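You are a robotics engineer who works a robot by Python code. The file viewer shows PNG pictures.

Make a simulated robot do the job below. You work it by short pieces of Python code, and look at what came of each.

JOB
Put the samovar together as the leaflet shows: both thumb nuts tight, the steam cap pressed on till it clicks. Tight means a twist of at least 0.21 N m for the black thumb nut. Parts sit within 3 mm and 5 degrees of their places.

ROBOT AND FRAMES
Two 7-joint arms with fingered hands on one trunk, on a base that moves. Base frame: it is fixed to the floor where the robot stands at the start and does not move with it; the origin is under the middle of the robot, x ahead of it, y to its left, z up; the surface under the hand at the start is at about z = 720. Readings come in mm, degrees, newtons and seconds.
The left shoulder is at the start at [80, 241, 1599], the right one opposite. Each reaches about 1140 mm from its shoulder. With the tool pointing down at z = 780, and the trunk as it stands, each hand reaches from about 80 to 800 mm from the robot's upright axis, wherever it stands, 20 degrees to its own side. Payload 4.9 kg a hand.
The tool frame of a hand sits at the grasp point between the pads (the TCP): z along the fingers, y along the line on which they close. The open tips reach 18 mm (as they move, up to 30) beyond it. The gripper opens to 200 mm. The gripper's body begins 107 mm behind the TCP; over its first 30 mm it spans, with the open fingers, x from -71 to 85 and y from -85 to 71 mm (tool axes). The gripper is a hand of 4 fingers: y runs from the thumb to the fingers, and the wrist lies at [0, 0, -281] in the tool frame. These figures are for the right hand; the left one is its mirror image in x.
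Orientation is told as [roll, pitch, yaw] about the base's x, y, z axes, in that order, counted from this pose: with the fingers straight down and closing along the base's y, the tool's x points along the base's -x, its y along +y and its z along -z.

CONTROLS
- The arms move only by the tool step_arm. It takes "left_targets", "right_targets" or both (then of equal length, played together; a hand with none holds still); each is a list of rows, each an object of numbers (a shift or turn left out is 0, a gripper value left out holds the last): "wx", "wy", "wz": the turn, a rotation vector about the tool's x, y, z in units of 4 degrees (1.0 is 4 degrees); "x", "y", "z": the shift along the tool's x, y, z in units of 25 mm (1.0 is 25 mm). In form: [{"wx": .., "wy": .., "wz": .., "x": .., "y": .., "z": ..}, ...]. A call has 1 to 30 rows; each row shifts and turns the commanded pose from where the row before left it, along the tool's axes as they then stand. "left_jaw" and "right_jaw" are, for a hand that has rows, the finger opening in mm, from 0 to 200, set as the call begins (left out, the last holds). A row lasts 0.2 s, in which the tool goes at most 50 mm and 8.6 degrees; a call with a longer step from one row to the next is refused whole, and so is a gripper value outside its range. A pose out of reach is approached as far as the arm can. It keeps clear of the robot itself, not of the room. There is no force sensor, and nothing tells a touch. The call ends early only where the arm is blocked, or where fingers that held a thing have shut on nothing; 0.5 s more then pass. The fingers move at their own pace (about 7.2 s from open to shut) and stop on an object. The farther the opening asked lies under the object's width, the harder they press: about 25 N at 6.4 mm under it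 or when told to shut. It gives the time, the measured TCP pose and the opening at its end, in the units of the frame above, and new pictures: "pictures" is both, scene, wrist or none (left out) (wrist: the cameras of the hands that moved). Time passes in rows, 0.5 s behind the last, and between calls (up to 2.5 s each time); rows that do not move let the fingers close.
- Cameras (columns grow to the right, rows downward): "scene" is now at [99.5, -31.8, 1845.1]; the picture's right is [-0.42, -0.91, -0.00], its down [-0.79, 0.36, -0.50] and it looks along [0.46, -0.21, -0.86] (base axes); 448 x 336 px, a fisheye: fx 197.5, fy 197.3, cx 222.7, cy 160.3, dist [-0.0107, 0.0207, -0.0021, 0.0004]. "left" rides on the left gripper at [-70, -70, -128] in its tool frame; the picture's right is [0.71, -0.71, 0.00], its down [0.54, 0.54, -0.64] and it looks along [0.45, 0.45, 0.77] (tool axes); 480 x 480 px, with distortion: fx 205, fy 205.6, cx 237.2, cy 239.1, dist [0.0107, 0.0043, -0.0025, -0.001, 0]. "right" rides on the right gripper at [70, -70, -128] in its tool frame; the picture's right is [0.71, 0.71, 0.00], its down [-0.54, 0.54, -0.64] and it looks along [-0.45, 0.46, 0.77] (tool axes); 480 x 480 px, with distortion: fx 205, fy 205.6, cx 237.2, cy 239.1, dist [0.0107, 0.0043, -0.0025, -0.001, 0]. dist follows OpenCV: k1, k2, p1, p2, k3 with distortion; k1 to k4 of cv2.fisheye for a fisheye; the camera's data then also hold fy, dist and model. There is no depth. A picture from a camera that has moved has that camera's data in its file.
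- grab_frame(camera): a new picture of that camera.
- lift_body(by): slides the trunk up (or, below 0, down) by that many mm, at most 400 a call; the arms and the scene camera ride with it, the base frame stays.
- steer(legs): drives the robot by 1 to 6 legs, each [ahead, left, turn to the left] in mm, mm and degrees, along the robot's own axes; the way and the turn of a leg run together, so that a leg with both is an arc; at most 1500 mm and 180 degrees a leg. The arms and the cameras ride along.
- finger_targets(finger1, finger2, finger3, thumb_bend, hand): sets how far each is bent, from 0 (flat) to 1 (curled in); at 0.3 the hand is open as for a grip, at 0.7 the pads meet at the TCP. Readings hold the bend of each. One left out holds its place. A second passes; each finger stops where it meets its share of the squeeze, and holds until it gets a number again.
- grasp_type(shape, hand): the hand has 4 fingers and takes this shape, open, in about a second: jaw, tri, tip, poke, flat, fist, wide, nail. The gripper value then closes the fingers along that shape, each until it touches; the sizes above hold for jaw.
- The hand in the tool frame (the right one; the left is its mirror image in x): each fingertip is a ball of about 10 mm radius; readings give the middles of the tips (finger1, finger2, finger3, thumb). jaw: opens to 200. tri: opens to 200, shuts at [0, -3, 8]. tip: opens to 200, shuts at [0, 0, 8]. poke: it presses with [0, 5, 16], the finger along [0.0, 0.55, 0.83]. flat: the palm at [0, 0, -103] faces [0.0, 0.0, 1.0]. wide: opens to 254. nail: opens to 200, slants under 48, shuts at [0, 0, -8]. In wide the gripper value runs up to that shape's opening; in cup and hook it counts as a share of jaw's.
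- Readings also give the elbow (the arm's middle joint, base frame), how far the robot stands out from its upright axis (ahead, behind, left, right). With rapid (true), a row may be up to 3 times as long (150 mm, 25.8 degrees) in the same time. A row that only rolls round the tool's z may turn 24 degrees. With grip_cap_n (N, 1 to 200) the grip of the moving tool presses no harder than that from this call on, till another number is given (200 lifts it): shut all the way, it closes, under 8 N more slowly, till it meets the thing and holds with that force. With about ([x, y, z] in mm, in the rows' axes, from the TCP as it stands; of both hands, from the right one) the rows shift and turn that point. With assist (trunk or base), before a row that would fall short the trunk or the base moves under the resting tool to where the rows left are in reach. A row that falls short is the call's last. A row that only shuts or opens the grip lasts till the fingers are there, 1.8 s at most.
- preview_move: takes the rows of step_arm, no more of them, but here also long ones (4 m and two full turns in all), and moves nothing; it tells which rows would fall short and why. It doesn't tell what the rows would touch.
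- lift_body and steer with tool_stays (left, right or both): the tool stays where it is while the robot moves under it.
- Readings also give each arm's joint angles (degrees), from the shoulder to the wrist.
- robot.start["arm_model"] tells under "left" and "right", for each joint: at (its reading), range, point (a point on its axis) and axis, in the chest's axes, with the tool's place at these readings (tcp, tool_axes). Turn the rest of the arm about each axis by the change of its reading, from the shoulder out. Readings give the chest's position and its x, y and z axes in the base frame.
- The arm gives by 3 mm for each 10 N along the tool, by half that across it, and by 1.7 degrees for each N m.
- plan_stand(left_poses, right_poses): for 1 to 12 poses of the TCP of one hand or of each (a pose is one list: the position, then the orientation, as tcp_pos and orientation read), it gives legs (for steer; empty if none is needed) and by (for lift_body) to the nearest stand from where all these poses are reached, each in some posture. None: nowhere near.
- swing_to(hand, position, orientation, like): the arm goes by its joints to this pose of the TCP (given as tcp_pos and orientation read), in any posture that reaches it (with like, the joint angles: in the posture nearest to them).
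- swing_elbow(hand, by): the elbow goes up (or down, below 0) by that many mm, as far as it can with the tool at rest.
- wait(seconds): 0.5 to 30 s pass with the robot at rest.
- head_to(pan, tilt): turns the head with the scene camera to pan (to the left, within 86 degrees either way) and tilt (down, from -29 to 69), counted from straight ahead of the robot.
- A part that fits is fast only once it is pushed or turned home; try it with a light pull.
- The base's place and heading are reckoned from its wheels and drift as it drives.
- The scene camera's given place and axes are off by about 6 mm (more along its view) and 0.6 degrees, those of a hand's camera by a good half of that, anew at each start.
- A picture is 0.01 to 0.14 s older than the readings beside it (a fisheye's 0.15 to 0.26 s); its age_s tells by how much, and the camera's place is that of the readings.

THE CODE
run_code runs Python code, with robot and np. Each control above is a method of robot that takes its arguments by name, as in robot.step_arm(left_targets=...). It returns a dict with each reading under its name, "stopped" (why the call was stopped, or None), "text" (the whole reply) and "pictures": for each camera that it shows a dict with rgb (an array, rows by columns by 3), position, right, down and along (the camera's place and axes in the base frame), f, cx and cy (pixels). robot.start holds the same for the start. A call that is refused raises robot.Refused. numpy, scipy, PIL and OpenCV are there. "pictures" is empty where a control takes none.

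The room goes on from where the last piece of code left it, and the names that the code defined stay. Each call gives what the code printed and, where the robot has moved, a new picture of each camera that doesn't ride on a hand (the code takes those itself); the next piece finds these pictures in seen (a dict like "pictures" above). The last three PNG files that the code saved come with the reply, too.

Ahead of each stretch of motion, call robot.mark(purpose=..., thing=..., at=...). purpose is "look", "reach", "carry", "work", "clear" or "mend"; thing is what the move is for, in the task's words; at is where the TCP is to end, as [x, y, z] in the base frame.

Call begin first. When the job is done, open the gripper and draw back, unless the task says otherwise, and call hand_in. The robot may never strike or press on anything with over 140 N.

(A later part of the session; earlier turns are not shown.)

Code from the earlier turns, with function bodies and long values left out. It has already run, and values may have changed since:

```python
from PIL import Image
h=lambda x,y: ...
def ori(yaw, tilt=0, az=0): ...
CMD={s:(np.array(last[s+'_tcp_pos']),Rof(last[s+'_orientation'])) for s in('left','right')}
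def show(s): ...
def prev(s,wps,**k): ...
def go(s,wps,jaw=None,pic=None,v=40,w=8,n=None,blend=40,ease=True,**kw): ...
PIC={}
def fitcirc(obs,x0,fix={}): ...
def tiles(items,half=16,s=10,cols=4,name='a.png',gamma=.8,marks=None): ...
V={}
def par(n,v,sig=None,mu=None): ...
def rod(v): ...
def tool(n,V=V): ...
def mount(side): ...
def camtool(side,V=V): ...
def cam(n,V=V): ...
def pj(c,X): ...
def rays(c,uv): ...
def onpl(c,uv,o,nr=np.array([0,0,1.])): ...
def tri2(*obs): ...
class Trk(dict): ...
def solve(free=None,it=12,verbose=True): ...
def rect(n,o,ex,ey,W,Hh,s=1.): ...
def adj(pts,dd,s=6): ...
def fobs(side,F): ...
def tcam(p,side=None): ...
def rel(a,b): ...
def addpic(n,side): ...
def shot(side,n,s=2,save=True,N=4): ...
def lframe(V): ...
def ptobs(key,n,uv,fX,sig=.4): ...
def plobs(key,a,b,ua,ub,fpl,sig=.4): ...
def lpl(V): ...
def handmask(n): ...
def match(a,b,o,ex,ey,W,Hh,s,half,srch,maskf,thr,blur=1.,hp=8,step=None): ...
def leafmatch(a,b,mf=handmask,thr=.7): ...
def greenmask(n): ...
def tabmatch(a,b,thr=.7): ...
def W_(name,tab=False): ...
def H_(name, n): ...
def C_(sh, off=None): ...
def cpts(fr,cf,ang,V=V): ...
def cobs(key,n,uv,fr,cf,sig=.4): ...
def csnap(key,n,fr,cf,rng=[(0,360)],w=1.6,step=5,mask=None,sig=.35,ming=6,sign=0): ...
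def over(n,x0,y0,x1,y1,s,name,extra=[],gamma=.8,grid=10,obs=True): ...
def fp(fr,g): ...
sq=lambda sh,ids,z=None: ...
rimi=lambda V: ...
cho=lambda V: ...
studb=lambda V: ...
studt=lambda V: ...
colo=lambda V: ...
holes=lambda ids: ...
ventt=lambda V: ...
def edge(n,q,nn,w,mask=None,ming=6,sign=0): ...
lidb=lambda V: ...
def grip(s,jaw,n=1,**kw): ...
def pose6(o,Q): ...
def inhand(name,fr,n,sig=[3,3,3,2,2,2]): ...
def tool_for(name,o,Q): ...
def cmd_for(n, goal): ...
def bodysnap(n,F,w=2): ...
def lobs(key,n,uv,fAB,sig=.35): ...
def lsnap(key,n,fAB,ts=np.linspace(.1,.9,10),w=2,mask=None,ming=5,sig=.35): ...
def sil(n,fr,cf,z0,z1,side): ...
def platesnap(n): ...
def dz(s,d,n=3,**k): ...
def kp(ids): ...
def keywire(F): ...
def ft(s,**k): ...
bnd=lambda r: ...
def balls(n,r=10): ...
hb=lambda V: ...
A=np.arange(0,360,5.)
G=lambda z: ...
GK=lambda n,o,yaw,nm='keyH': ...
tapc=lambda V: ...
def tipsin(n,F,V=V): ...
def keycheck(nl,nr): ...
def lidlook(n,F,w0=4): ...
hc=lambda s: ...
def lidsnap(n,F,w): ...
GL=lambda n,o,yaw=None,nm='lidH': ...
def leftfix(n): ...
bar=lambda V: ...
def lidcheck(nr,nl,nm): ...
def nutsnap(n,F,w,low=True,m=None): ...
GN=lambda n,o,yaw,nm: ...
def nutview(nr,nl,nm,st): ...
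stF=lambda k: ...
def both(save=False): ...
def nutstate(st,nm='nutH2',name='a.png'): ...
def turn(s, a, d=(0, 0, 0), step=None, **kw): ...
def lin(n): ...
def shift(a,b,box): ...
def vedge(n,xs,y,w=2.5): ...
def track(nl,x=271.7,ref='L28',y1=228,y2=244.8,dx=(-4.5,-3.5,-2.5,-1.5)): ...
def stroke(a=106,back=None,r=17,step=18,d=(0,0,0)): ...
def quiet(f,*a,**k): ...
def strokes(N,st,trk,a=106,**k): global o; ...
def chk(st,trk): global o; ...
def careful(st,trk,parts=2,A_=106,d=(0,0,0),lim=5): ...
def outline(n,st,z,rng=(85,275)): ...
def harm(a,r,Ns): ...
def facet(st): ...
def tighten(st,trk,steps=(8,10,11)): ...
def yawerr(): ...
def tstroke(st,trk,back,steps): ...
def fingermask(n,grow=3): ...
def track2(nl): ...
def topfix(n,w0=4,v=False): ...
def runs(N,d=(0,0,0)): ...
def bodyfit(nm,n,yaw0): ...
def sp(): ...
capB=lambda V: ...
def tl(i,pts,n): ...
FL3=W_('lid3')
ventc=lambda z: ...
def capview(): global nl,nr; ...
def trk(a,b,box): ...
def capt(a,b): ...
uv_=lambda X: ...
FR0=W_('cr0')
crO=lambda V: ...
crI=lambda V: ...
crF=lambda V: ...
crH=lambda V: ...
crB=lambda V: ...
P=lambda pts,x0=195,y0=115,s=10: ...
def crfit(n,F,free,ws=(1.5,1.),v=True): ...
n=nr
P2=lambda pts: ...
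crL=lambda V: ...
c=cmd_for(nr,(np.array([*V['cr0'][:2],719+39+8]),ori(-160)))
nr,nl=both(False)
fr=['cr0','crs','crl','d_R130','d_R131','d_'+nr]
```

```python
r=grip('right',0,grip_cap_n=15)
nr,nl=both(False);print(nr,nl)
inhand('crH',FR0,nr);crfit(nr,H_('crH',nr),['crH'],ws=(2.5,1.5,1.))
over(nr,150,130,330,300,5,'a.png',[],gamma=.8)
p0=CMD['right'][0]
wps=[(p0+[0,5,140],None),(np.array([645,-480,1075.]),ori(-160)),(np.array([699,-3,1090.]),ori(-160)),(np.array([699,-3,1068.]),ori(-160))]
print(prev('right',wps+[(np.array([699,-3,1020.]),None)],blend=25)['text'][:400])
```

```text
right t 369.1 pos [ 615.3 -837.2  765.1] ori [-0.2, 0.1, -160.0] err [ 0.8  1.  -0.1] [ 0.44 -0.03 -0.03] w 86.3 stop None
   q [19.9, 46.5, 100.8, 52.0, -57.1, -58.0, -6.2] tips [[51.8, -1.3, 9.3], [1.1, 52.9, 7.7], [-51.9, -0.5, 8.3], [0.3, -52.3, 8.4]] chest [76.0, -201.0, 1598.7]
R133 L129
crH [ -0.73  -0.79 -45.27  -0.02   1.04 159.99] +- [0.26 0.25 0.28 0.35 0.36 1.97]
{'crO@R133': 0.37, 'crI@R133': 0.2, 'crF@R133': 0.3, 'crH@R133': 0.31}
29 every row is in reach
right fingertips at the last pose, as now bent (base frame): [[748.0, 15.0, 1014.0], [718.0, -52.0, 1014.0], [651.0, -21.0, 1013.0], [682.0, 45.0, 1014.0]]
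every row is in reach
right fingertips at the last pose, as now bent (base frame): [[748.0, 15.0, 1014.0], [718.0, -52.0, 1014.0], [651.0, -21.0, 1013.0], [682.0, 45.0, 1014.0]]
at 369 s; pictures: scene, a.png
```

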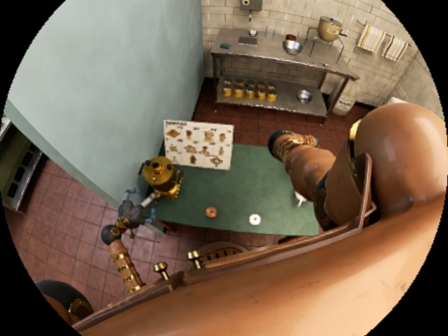

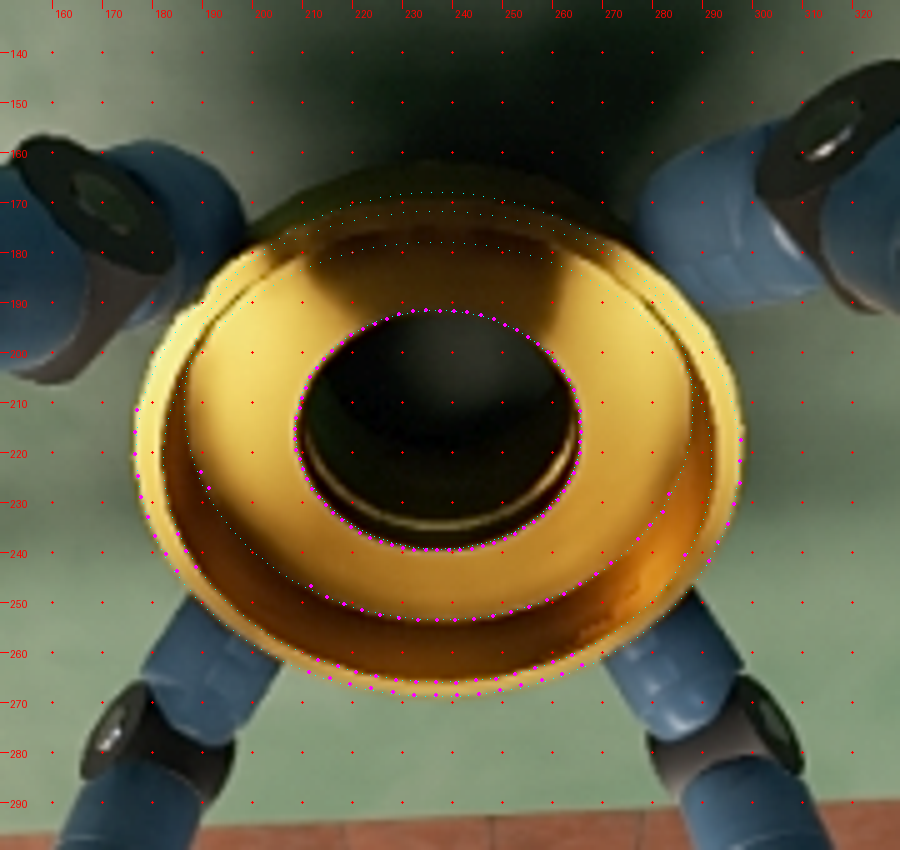

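```python
robot.mark(purpose='carry',thing='crown',at=[699,-3,1028])
r=go('right',wps,blend=25,v=45)
nr,nl=both(True);print(nr,nl,tool(nr)[0],V['d_'+nl])
over(nl,190,205,290,295,10,'b.png',[],gamma=.6,obs=False)
```

```text
right t 375.2 pos [ 701.1   -2.4 1067.3] ori [0.1, 0.1, -160.0] err [ 2.1  0.6 -0.7] [-0.06 -0.13 -0.  ] w 86.4 stop None
   q [-67.9, 82.8, 114.1, 82.7, -85.2, -65.1, 62.4] tips [[51.2, 0.3, 7.7], [0.2, 51.9, 7.6], [-51.9, -0.5, 8.3], [0.3, -52.3, 8.4]] chest [75.1, -194.5, 1597.7]
R134 L130 [ 700.67   -2.82 1067.23] [ 0.36  2.18 -0.49  0.08  0.02  0.11]
at 375 s; pictures: scene, R134.png, b.png
```

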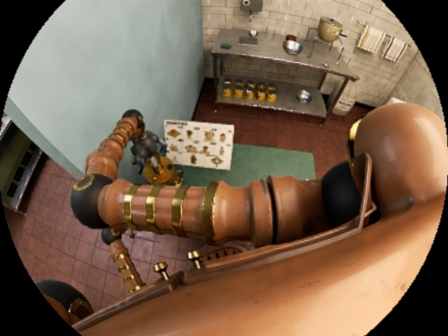

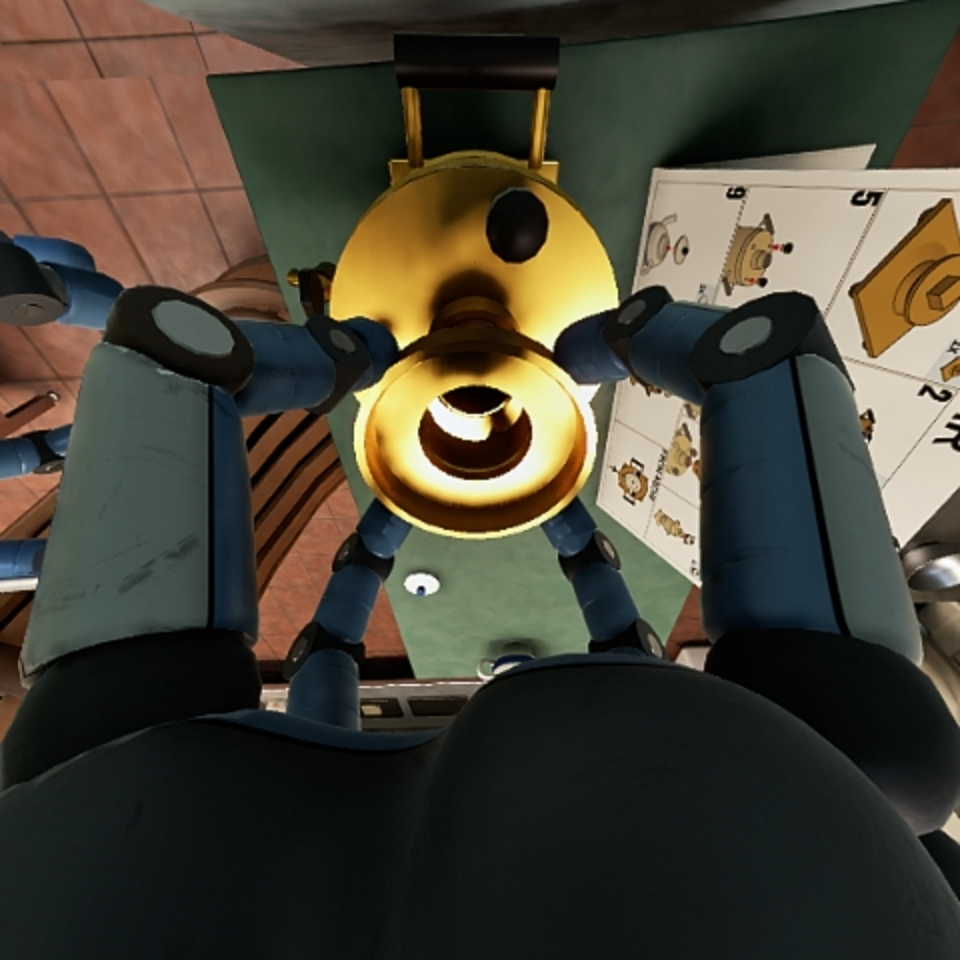

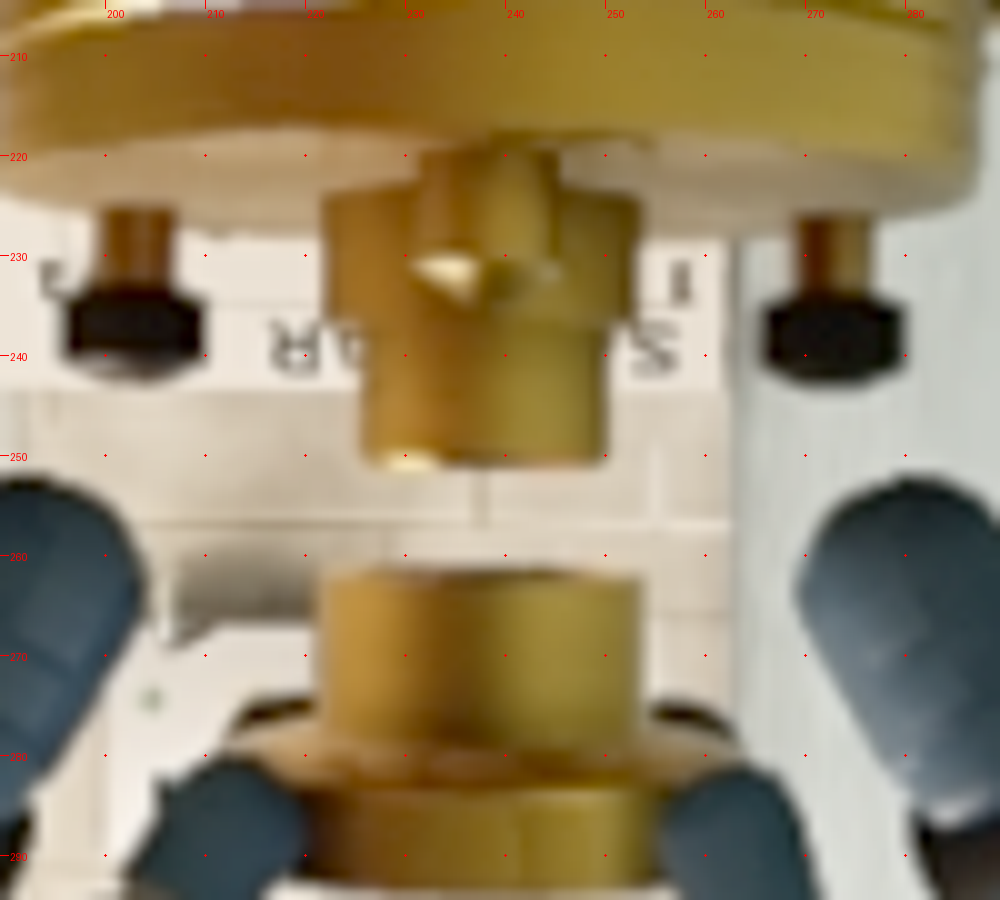

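```python
o,Q=FL3(V);par('lid4',pose6(o+[2,0,0],Q),[5,5,1.5,.1,.1,.01]);FL4=W_('lid4')
par('chT',[22,49.6],[.05,.3]);par('chI',[19.4,49.6],[.05,.3])
n=nr;m=fingermask(n)
for w in(5,2,1.2):
    csnap('lido',n,FL4,'lido',[(35,80),(-80,-35)],mask=m,w=w,step=3);solve(['lid4'],verbose=False)
solve(['lid4'])
inhand('crH2',H_('crH',n),n);FH=H_('crH2',n);crfit(n,FH,['crH2'],ws=(1.5,1.))
o,Q=FL4(V);print('crown-axis',FH(V)[0]-(o+Q@[0,0,49.6]),FH(V)[1][:,2])
over(n,155,70,320,280,5,'a.png',[cpts(FL4,C_('chT'),A),cpts(FL4,C_('chI'),A),cpts(FH,crB,A),cpts(FL4,C_('colo'),A)],gamma=.7)
over(n,200,140,275,240,10,'b.png',[cpts(FL4,C_('chT'),A),cpts(FL4,C_('chI'),A),cpts(FH,crB,A),cpts(FL4,C_('colo'),A)],gamma=.7,obs=False)
```

```text
lid4 [700.46  -2.63 955.29  -0.03  -0.   154.83] +- [0.15 0.2  0.9  0.1  0.1  0.01]
{'lido@R134': 0.12}
crH2 [ -0.76  -0.84 -45.13  -0.37   1.39 160.24] +- [0.28 0.27 0.29 0.37 0.37 1.98]
{'crO@R134': 0.32, 'crI@R134': 0.27, 'crF@R134': 0.35, 'crH@R134': 0.27}
crown-axis [ 0.72  0.79 17.2 ] [-0.02 -0.01  1.  ]
at 375 s; pictures: a.png, b.png
```

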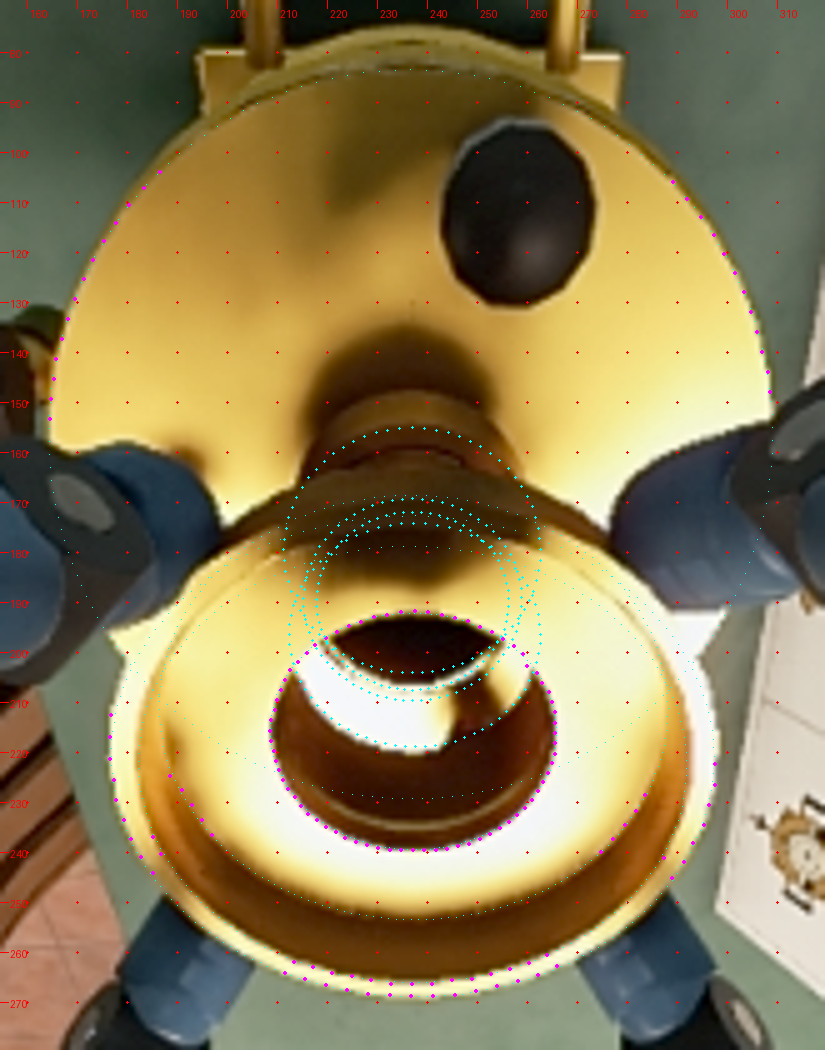

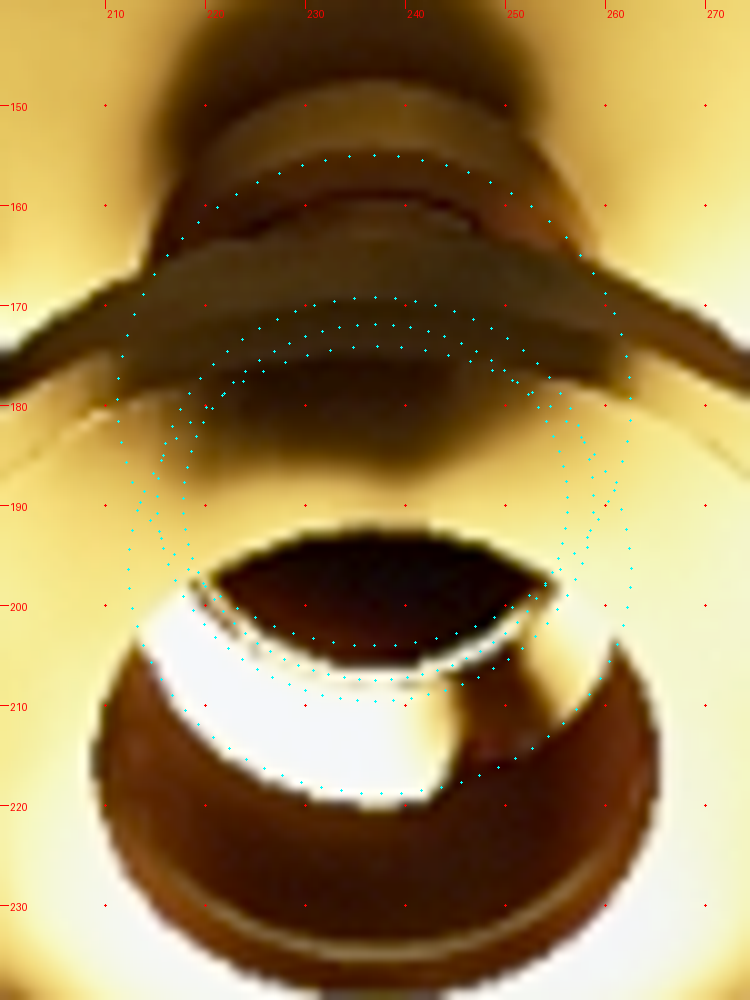

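```python
def rowedges(n,rows,x0,x1):
    a=PIC[n]['rgb'].astype(float)[rows].mean(0);g=(a[:,2]/255)**.6
    d=np.gradient(g);out=[]
    for xs,sg in((x0,-1),(x1,1)):
        i=np.arange(int(xs)-3,int(xs)+5);w=np.clip(sg*d[i],0,None)**2;out.append((i*w).sum()/w.sum())
    return np.round([out[0],out[1],np.mean(out)],2)
def crview():
    global nr,nl
    nr,nl=both(False);m=fingermask(nr)
    for w in(3,1.2):
        csnap('lido',nr,FL4,'lido',[(35,80),(-80,-35)],mask=m,w=w,step=3);solve(['d_'+nr],verbose=False)
    FH=H_('crH2',nr);o,Q=FL4(V);print(nr,nl,'crown-axis',FH(V)[0]-(o+Q@[0,0,49.6]))
    a=over(nr,165,135,310,280,5,None,[cpts(FL4,C_('chI'),A),cpts(FH,crB,A),cpts(FH,crO,A)],gamma=.7)
    b=over(nl,200,218,272,290,10,None,[],gamma=.6,obs=False)
    o=Image.new('RGB',(1445,725));o.paste(a,(0,0));o.paste(b,(725,0));o.save('a.png')
print(rowedges(nl,slice(244,249),225.7,250),rowedges(nl,slice(264,272),221.4,253.8))
dz('right',[0,0.3,-13],2);crview()
print(rowedges(nl,slice(244,249),225.7,250),rowedges(nl,slice(256,264),221.4,253.8))
```

```text
[225.6  250.28 237.94] [221.58 253.62 237.6 ]
right t 376.1 pos [ 701.9   -2.5 1056.3] ori [0.1, 0.1, -160.0] err [2.9 0.2 1.3] [-0.06 -0.13 -0.  ] w 86.4 stop None
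   q [-67.6, 81.7, 114.4, 81.6, -84.5, -64.7, 62.8] tips [[51.2, 0.3, 7.7], [0.2, 51.9, 7.6], [-51.9, -0.5, 8.3], [0.3, -52.3, 8.4]] chest [75.2, -194.4, 1597.7]
R135 L131 crown-axis [0.96 0.56 5.92]
[225.6  250.27 237.94] [222.38 253.71 238.04]
at 376 s; pictures: scene, a.png
```

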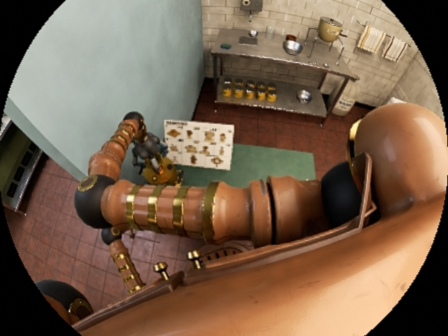

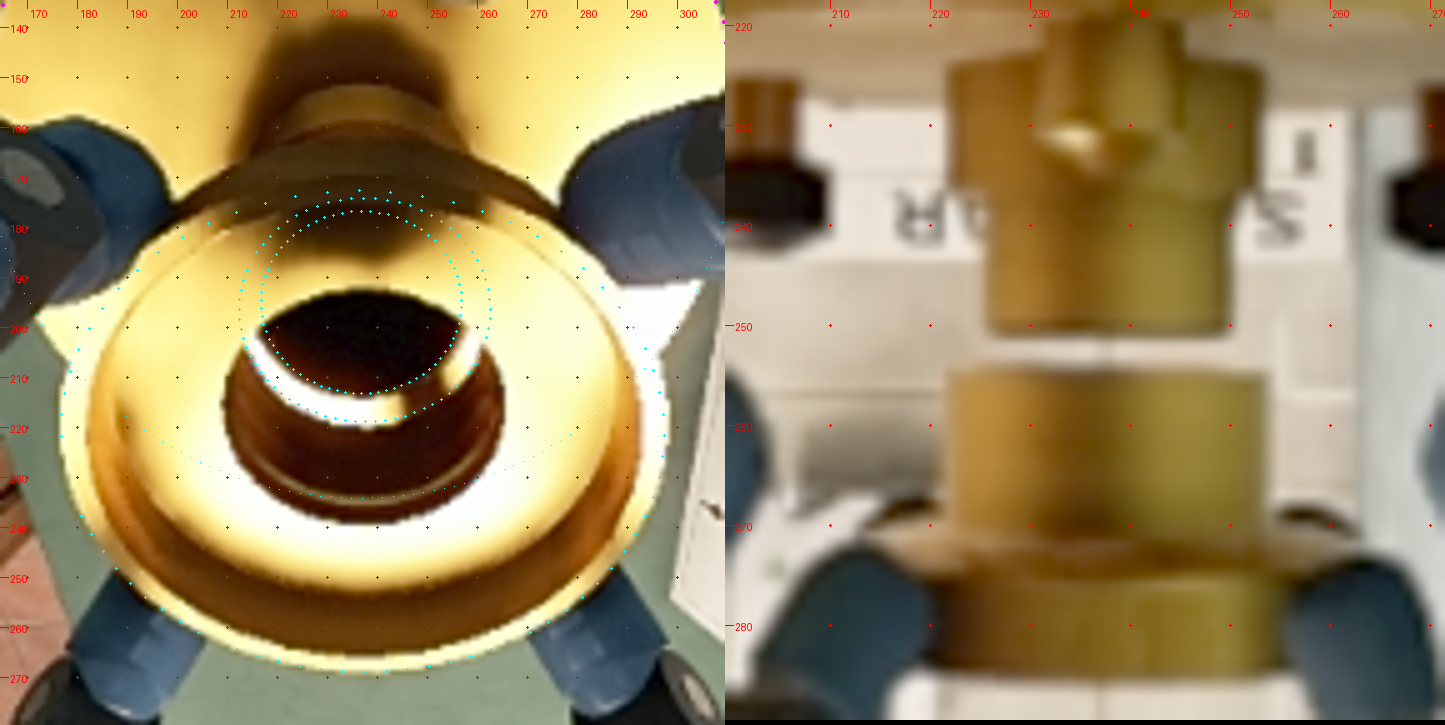

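```python
dz('right',[-0.7,0.2,-16],3);crview();capt('L131',nl)
```

```text
right t 377.5 pos [ 700.2   -2.4 1040.5] ori [0.1, 0.1, -160.0] err [1.9 0.1 1.5] [-0.06 -0.13 -0.  ] w 86.3 stop None
   q [-67.4, 80.3, 114.8, 80.5, -83.6, -63.9, 63.1] tips [[51.2, 0.3, 7.7], [0.2, 51.9, 7.6], [-51.9, -0.5, 8.3], [0.3, -52.3, 8.4]] chest [75.2, -194.4, 1597.7]
R136 L132 crown-axis [-0.22  0.73 -9.48]
L132 {'cap': (array([-0.2, -0.2]), 0.92), 'finger': (array([0., 0.]), 0.99), 'rim': (array([0.3, 0. ]), 1.0), 'plate': (array([0.1, 0.1]), 1.0)}
at 378 s; pictures: scene, a.png
```

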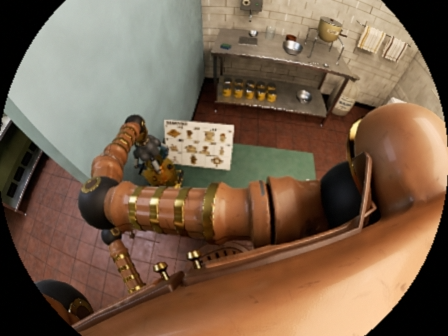

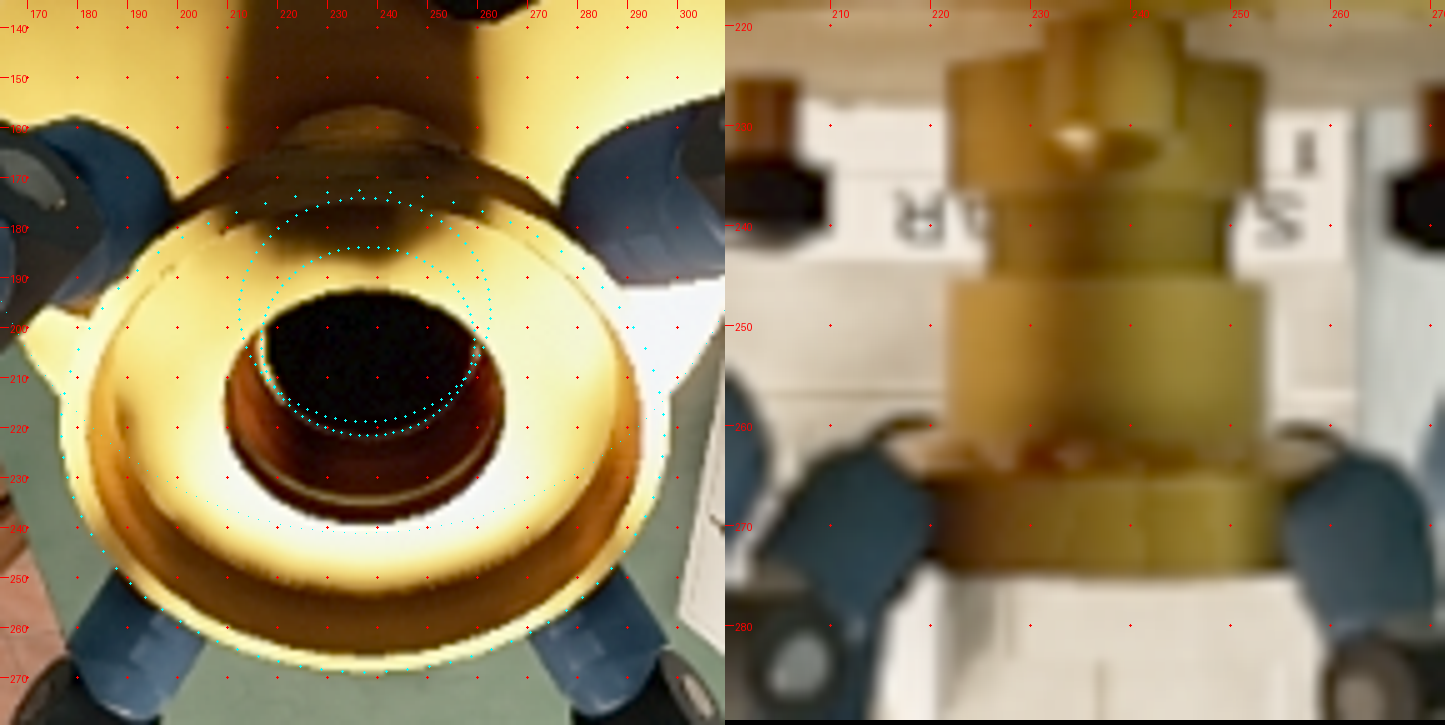

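```python
dz('right',[0.3,-0.1,-18],3);crview();capt('L131',nl);print(tcam(PIC[nr])[0]-CMD['right'][0],tcam(PIC['R136'])[0]-PIC['R136']['cmd'][0])
```

```text
right t 378.5 pos [ 700.1   -2.9 1024.9] ori [0.1, 0.2, -160.0] err [ 1.5 -0.3  3.9] [-0.03 -0.22 -0.  ] w 86.5 stop None
   q [-66.7, 79.3, 115.7, 78.9, -83.3, -62.8, 63.5] tips [[51.2, 0.3, 7.7], [0.2, 51.9, 7.6], [-52.7, -0.5, 7.0], [-0.4, -51.6, 6.8]] chest [74.0, -194.2, 1600.5]
R137 L133 crown-axis [ -0.18   0.83 -24.59]
L133 {'cap': (array([ 0.4, -0.1]), 0.98), 'finger': (array([0.3, 0. ]), 0.84), 'rim': (array([0.3, 0. ]), 1.0), 'plate': (array([0.3, 0.2]), 1.0)}
[ 0.43 -0.03  4.86] [ 1.06 -0.78  1.78]
at 379 s; pictures: scene, a.png
```

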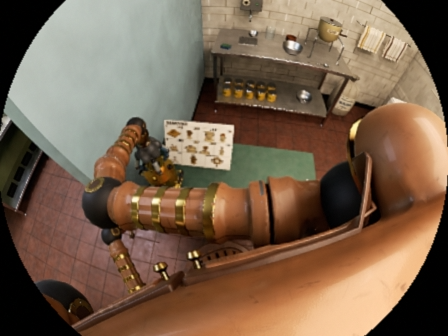

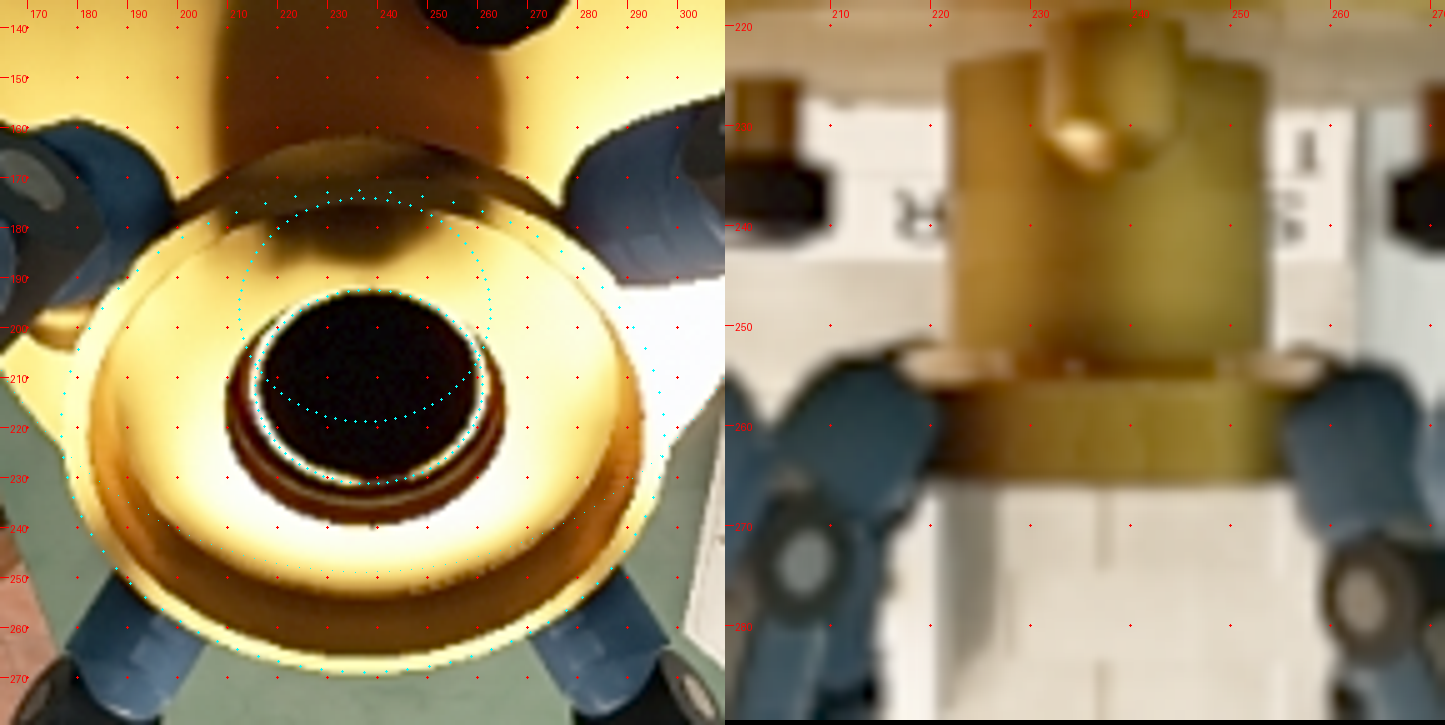

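```python
robot.mark(purpose='clear',thing='crown',at=[699,-3,1075])
grip('right',104)
p0=CMD['right'][0]
wps=[(p0+[0,0,58],None),(np.array([600,-420,1060.]),ori(-120)),(np.array([437,-787,990.]),ori(-87.5)),(np.array([437,-787,940.]),ori(-87.5))]
t=prev('right',wps+[(np.array([437,-787,765.]),None)],v=48,blend=25)['text'];print(t[:300])
if 'every row' in t:
    robot.mark(purpose='reach',thing='teapot',at=[437,-787,768])
    r=go('right',wps,jaw=150,v=45,blend=25)
    nr,nl=both(True);print(nr,nl)
    over(nl,190,205,290,285,10,'b.png',[],gamma=.6,obs=False)
```

```text
right t 379.7 pos [ 700.3   -3.4 1022.5] ori [0.1, 0.1, -160.0] err [ 1.7 -0.8  1.5] [-0.06 -0.13 -0.  ] w 103.8 stop None
   q [-66.7, 79.1, 115.8, 78.8, -83.2, -62.7, 63.6] tips [[60.6, -0.6, 8.1], [0.1, 60.8, 8.1], [-61.6, -1.1, 8.8], [0.0, -60.9, 7.6]] chest [74.5, -194.0, 1600.3]
25 every row is in reach
right fingertips at the last pose, as now bent (base frame): [[435.0, -726.0, 757.0], [499.0, -784.0, 757.0], [441.0, -848.0, 757.0], [377.0, -790.0, 757.0]]
every row is in reach
right fingertips at the last pose, as now bent (base frame): [[435.0, -726.0, 757.0], [499.0, -784.0, 757.0], [441.0, -848.0, 757.0], [377.0, -790.0, 757.0]]
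right t 385.2 pos [ 436.7 -789.1  942.3] ori [0.1, 0.2, -87.4] err [-0.3 -2.1  2.3] [ 0.2  -0.09  0.1 ] w 149.1 stop None
   q [-11.2, 33.4, 106.5, 107.2, -31.9, -95.7, -94.6] tips [[84.6, -0.2, 8.7], [0.2, 84.7, 7.7], [-85.6, -0.2, 9.0], [-0.4, -85.3, 9.2]] chest [74.3, -199.0, 1598.0]
R138 L134
at 385 s; pictures: scene, R138.png, b.png
```

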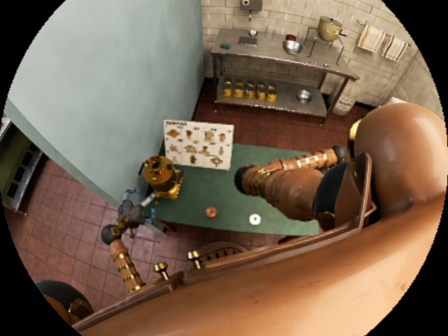

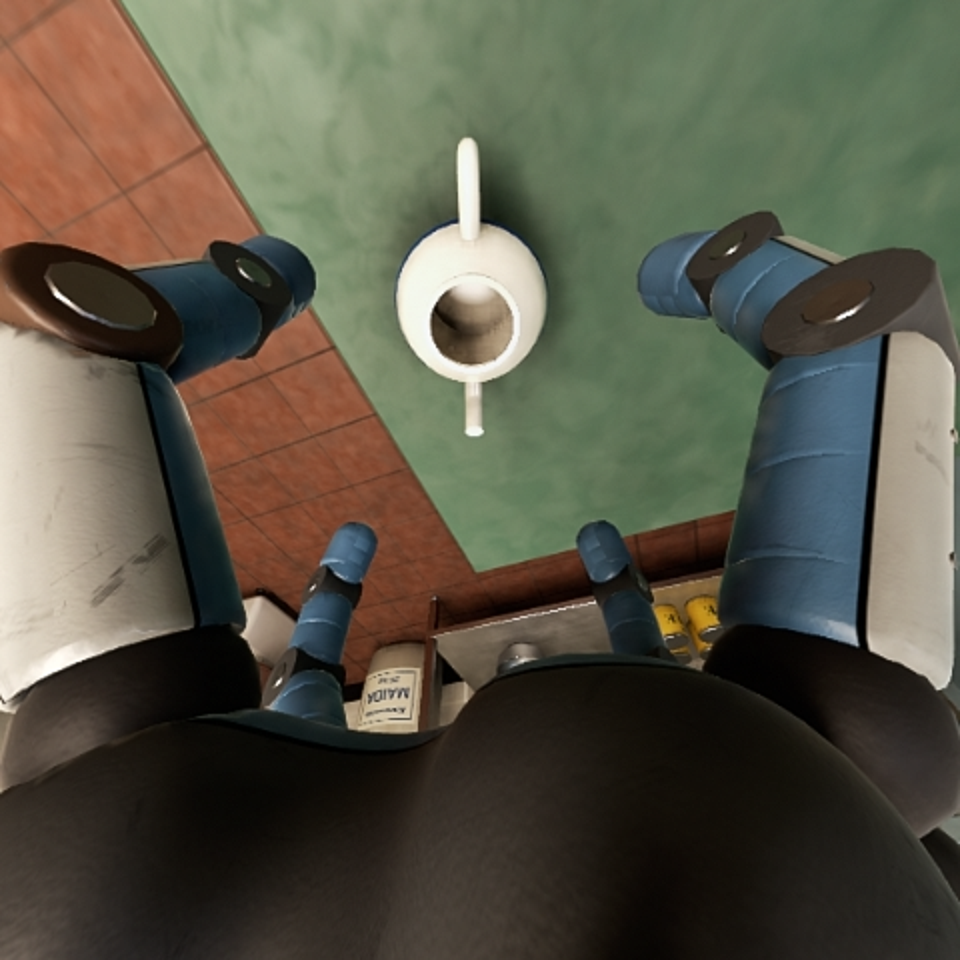

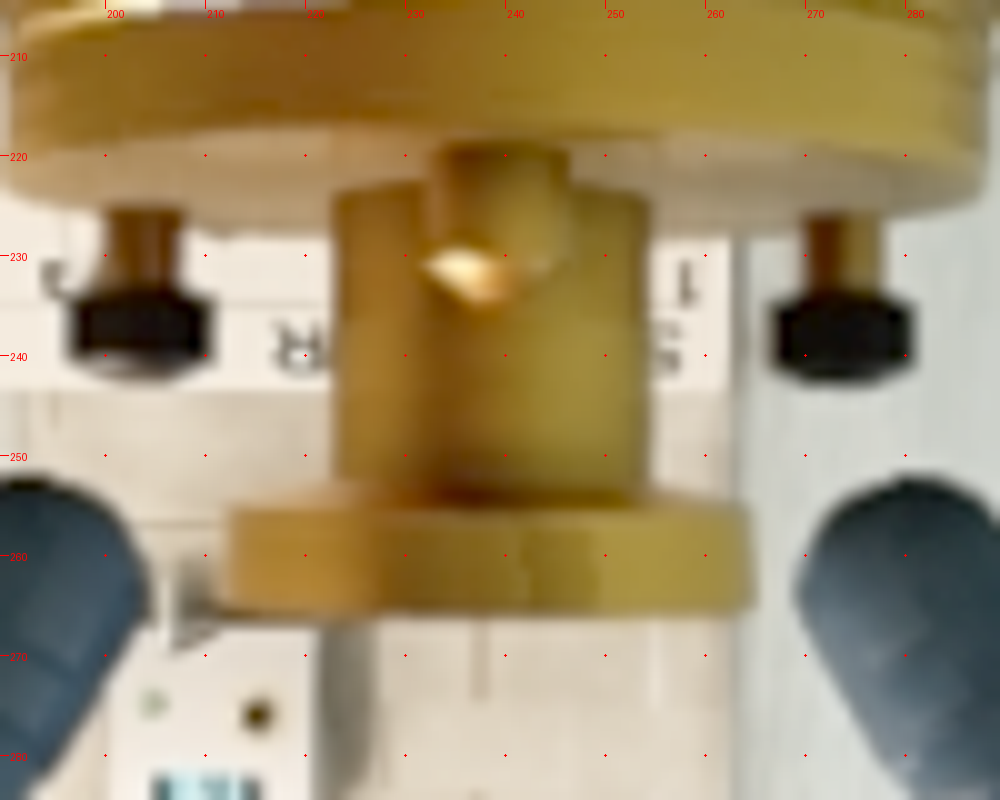

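```python
over(nr,180,60,295,225,6,'a.png',[],gamma=1.6)
a=over('R130',90,170,180,240,8,None,[],gamma=1.);b=over('R131',90,185,160,280,6,None,[],gamma=.8);c=over('R134',230,310,280,350,12,None,[],gamma=.7)
o=Image.new('RGB',(1750,570));o.paste(a,(0,0));o.paste(b,(720,0));o.paste(c,(1140,0));o.save('b.png')
a=Image.fromarray(PIC['R115']['rgb']).crop((0,10,75,80)).rotate(-70,Image.BICUBIC,expand=True).resize((700,700),Image.BICUBIC)
b=Image.fromarray(PIC['R129']['rgb']).crop((105,50,165,110)).resize((700,700),Image.BICUBIC).rotate(-90)
o=Image.new('RGB',(1400,700));o.paste(a,(0,0));o.paste(b,(700,0));o.save('c.png')
```

```text
at 385 s; pictures: a.png, b.png, c.png
```

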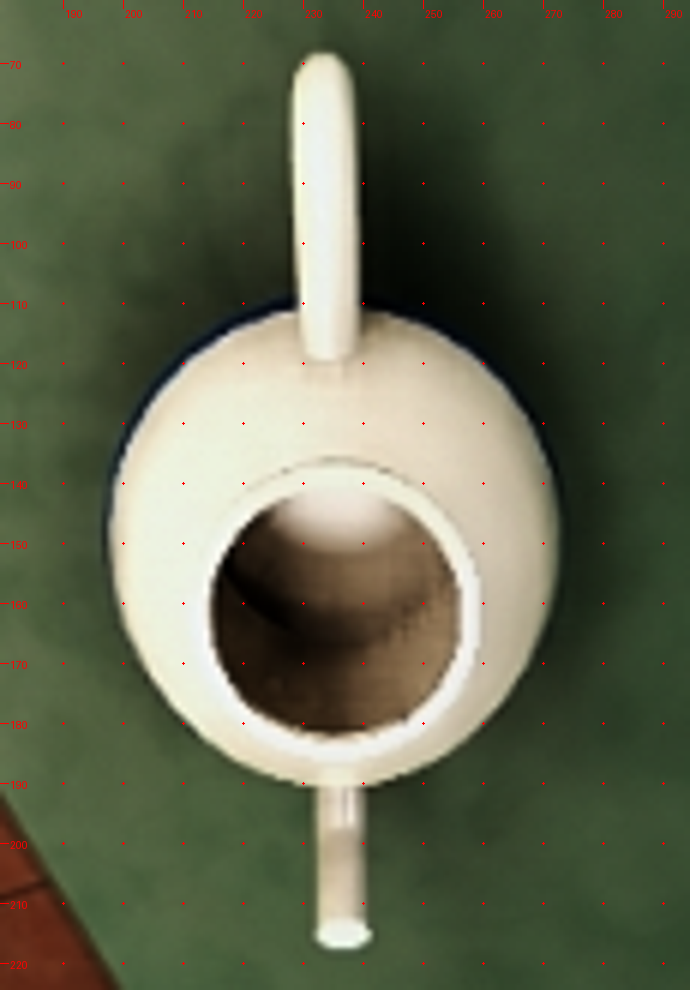

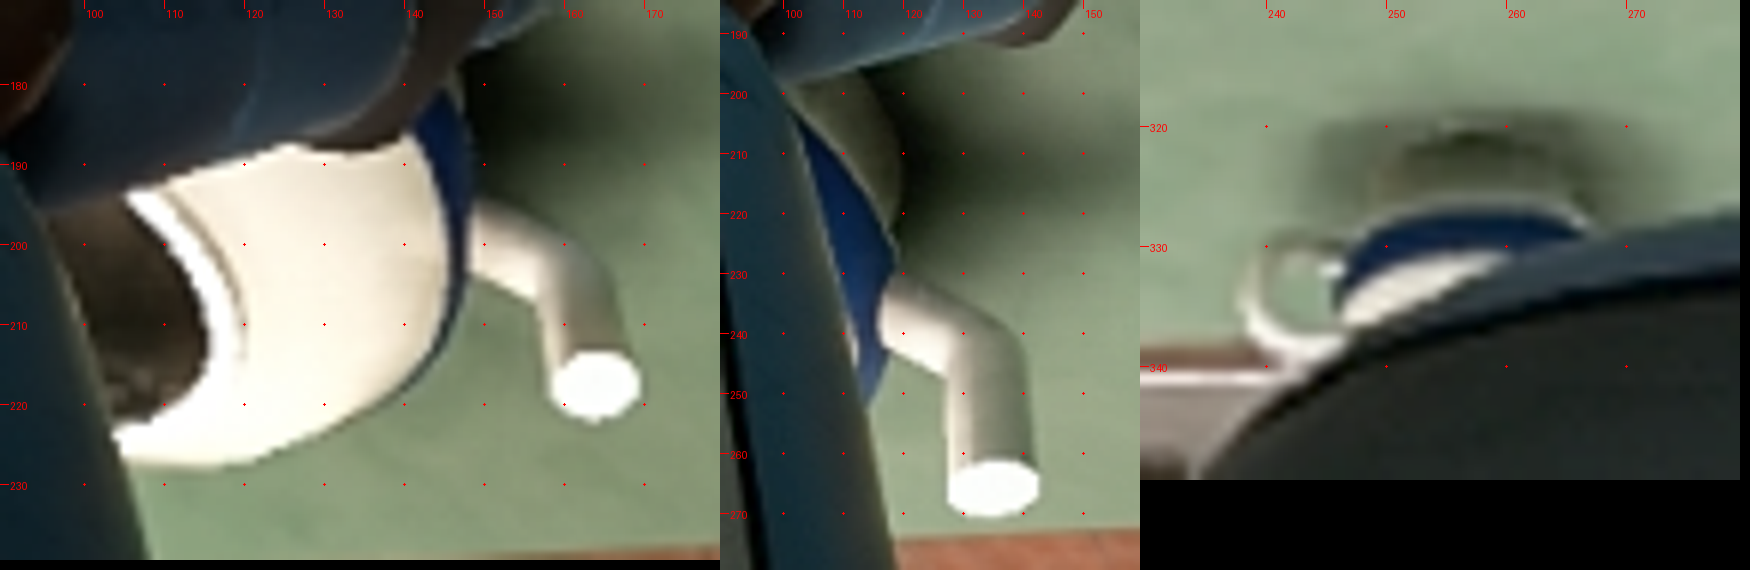

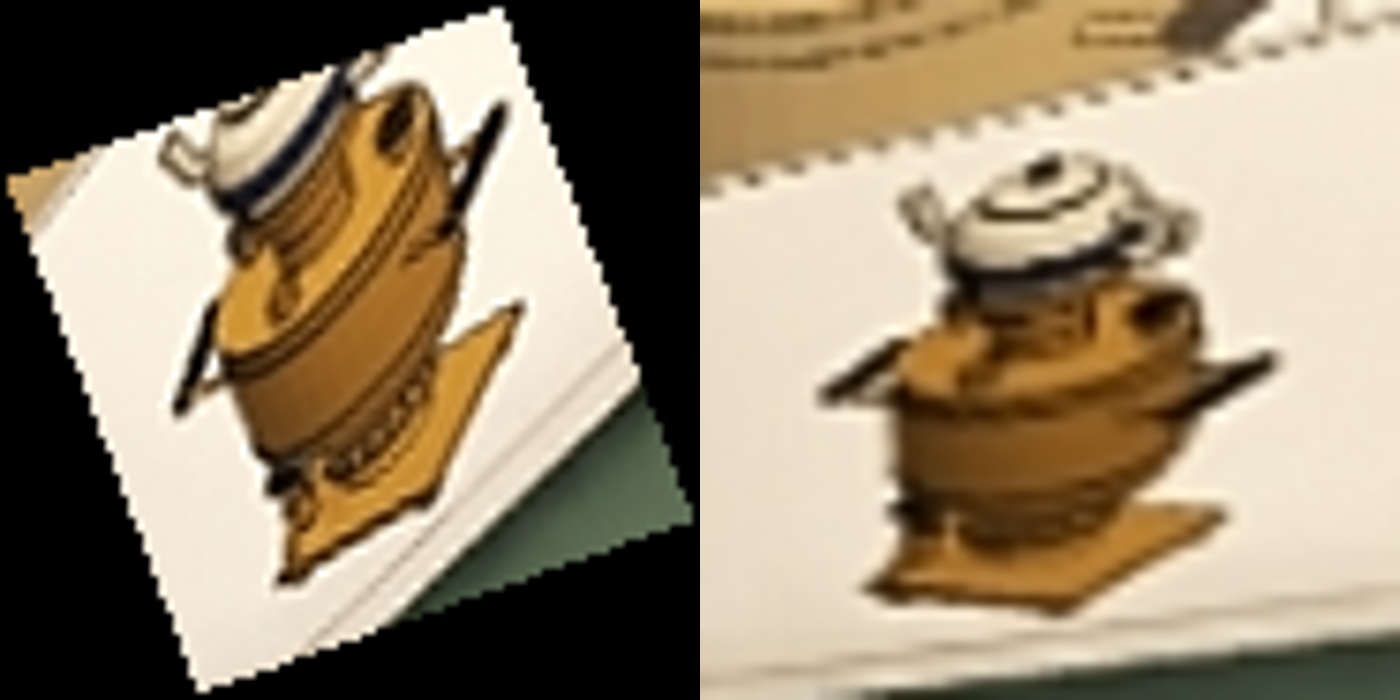

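```python
par('tp0',[437,-789,-42.5],[30,30,20]);FT0=W_('tp0')
par('tpI',[28,90],20);par('tpB',[54,50],20);par('tpL',[54,35],20);par('tpS',[85,80],20);par('tpF',[39,0],[20,.01])
n=nr;Pa=lambda pts:P(pts,180,60,6);Pb=lambda pts:P(pts,90,170,8);Pc=lambda pts:P([(x-720,y) for x,y in pts],90,185,6)
cobs('tpI',n,Pa([(210,610),(463,612),(337,736),(245,525),(425,525),(248,700),(425,698)]),FT0,'tpI')
cobs('tpB',n,Pa([(290,312),(370,310),(200,357),(140,428),(460,350),(525,420)]),FT0,'tpB')
cobs('tpI','R130',Pb([(130,208),(170,245),(200,300),(207,350),(185,400),(135,422)]),FT0,'tpI')
cobs('tpB','R130',Pb([(415,140),(437,190),(449,260),(440,330),(410,377)]),FT0,'tpB')
cobs('tpL','R130',Pb([(445,92),(462,130),(470,170)]),FT0,'tpL')
cobs('tpL','R131',Pc([(795,110),(835,155),(870,205),(893,255)]),FT0,'tpL')
spt=lambda F:(lambda V:F(V)[0]+F(V)[1]@np.array([V['tpS'][0],0,V['tpS'][1]]))
ptobs('spt',n,Pa([(343,933)]),spt(FT0));ptobs('spt','R130',Pb([(596,385)]),spt(FT0));ptobs('spt','R131',Pc([(993,487)]),spt(FT0))
hdl=lambda F:(lambda V:F(V)[0]+np.array([[-50,0,70],[-85,0,60.]])@F(V)[1].T)
lobs('hdl',n,Pa([(323,100),(327,200),(330,320)]),hdl(FT0))
frT=['tp0','tpI','tpB','tpL','tpS','d_'+n]
solve(frT,verbose=False)
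def tpfit(n,F,free,ws=(1.5,1.),v=True):
    m=fingermask(n)
    for w in ws:
        csnap('tpI',n,F,'tpI',[(40,320)],w=w,mask=m,sign=0);csnap('tpB',n,F,'tpB',[(15,65),(-65,-15)],w=w,mask=m,step=4)
        solve(free,verbose=v and w==ws[-1])
tpfit(n,FT0,frT)
ex=[cpts(FT0,C_(k),A) for k in('tpI','tpB','tpL','tpF')]
a=over('R130',90,170,180,240,8,None,ex,gamma=1.);b=over('R131',90,185,160,280,6,None,ex,gamma=.8);c=over('R134',230,310,280,350,12,None,ex,gamma=.7)
o=Image.new('RGB',(1750,570));o.paste(a,(0,0));o.paste(b,(720,0));o.paste(c,(1140,0));o.save('b.png')
```

```text
tp0 [ 434.41 -789.53  -41.52] +- [0.5  0.27 0.19]
tpI [26.63 86.24] +- [0.15 0.62]
tpB [52.39 53.36] +- [0.23 1.05]
tpL [51.48 35.54] +- [0.88 1.19]
tpS [83.84 78.11] +- [0.37 0.63]
{'tpI@R138': 0.31, 'tpB@R138': 0.12, 'tpI@R130': 0.22, 'tpB@R130': 0.21, 'tpL@R130': 0.16, 'tpL@R131': 0.13, 'spt@R138': 0.05, 'spt@R130': 0.18, 'spt@R131': 0.11, 'hdl@R138': 0.16}
at 385 s; pictures: b.png
```

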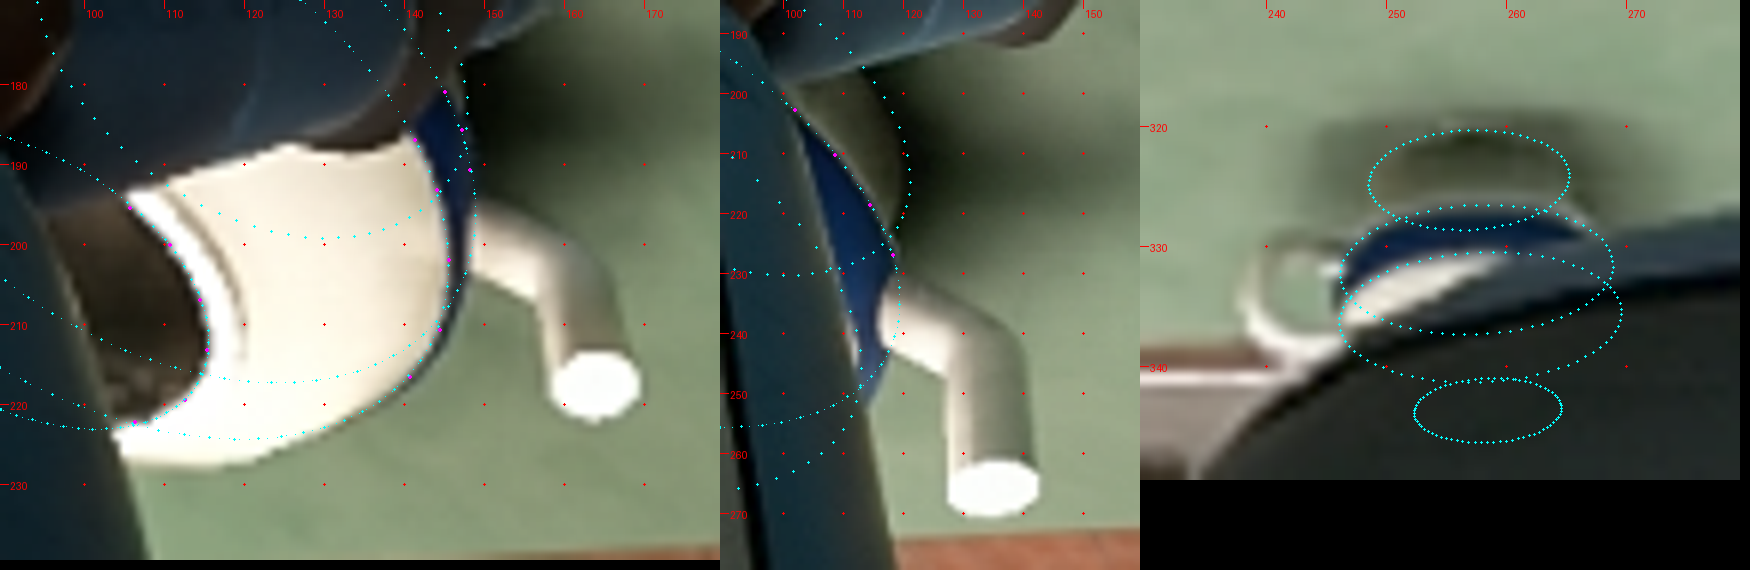

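```python
c=cmd_for(nr,(np.array([*V['tp0'][:2],770.5]),ori(V['tp0'][2]-45)));print(c[0])
r=go('right',[c],jaw=126,v=45)
nr,nl=both(True);print(nr,nl,tipsin(nr,FT0))
ex=[cpts(FT0,C_(k),A) for k in('tpI','tpB','tpL','tpF')]+[spt(FT0)(V)]
over(nr,140,60,340,330,4,'a.png',ex,gamma=1.)
```

```text
[ 434.76 -788.15  768.57]
right t 386.7 pos [ 434.8 -788.3  769.3] ori [-0.4, 0.0, -86.9] err [ 0.  -0.1  0.7] [ 0.13  0.34 -0.22] w 125.0 stop None
   q [-7.3, 27.6, 108.6, 82.2, -27.3, -74.5, -89.1] tips [[72.4, -0.2, 9.3], [-0.2, 71.4, 7.5], [-71.6, -0.7, 9.1], [0.3, -71.6, 7.7]] chest [74.1, -199.4, 1598.1]
R139 L135 [[-51.55  51.35  41.  ]
 [ 50.42  50.01  42.45]
 [ 49.28 -51.46  41.31]
 [-51.68 -50.12  43.06]]
at 387 s; pictures: scene, R139.png, a.png
```

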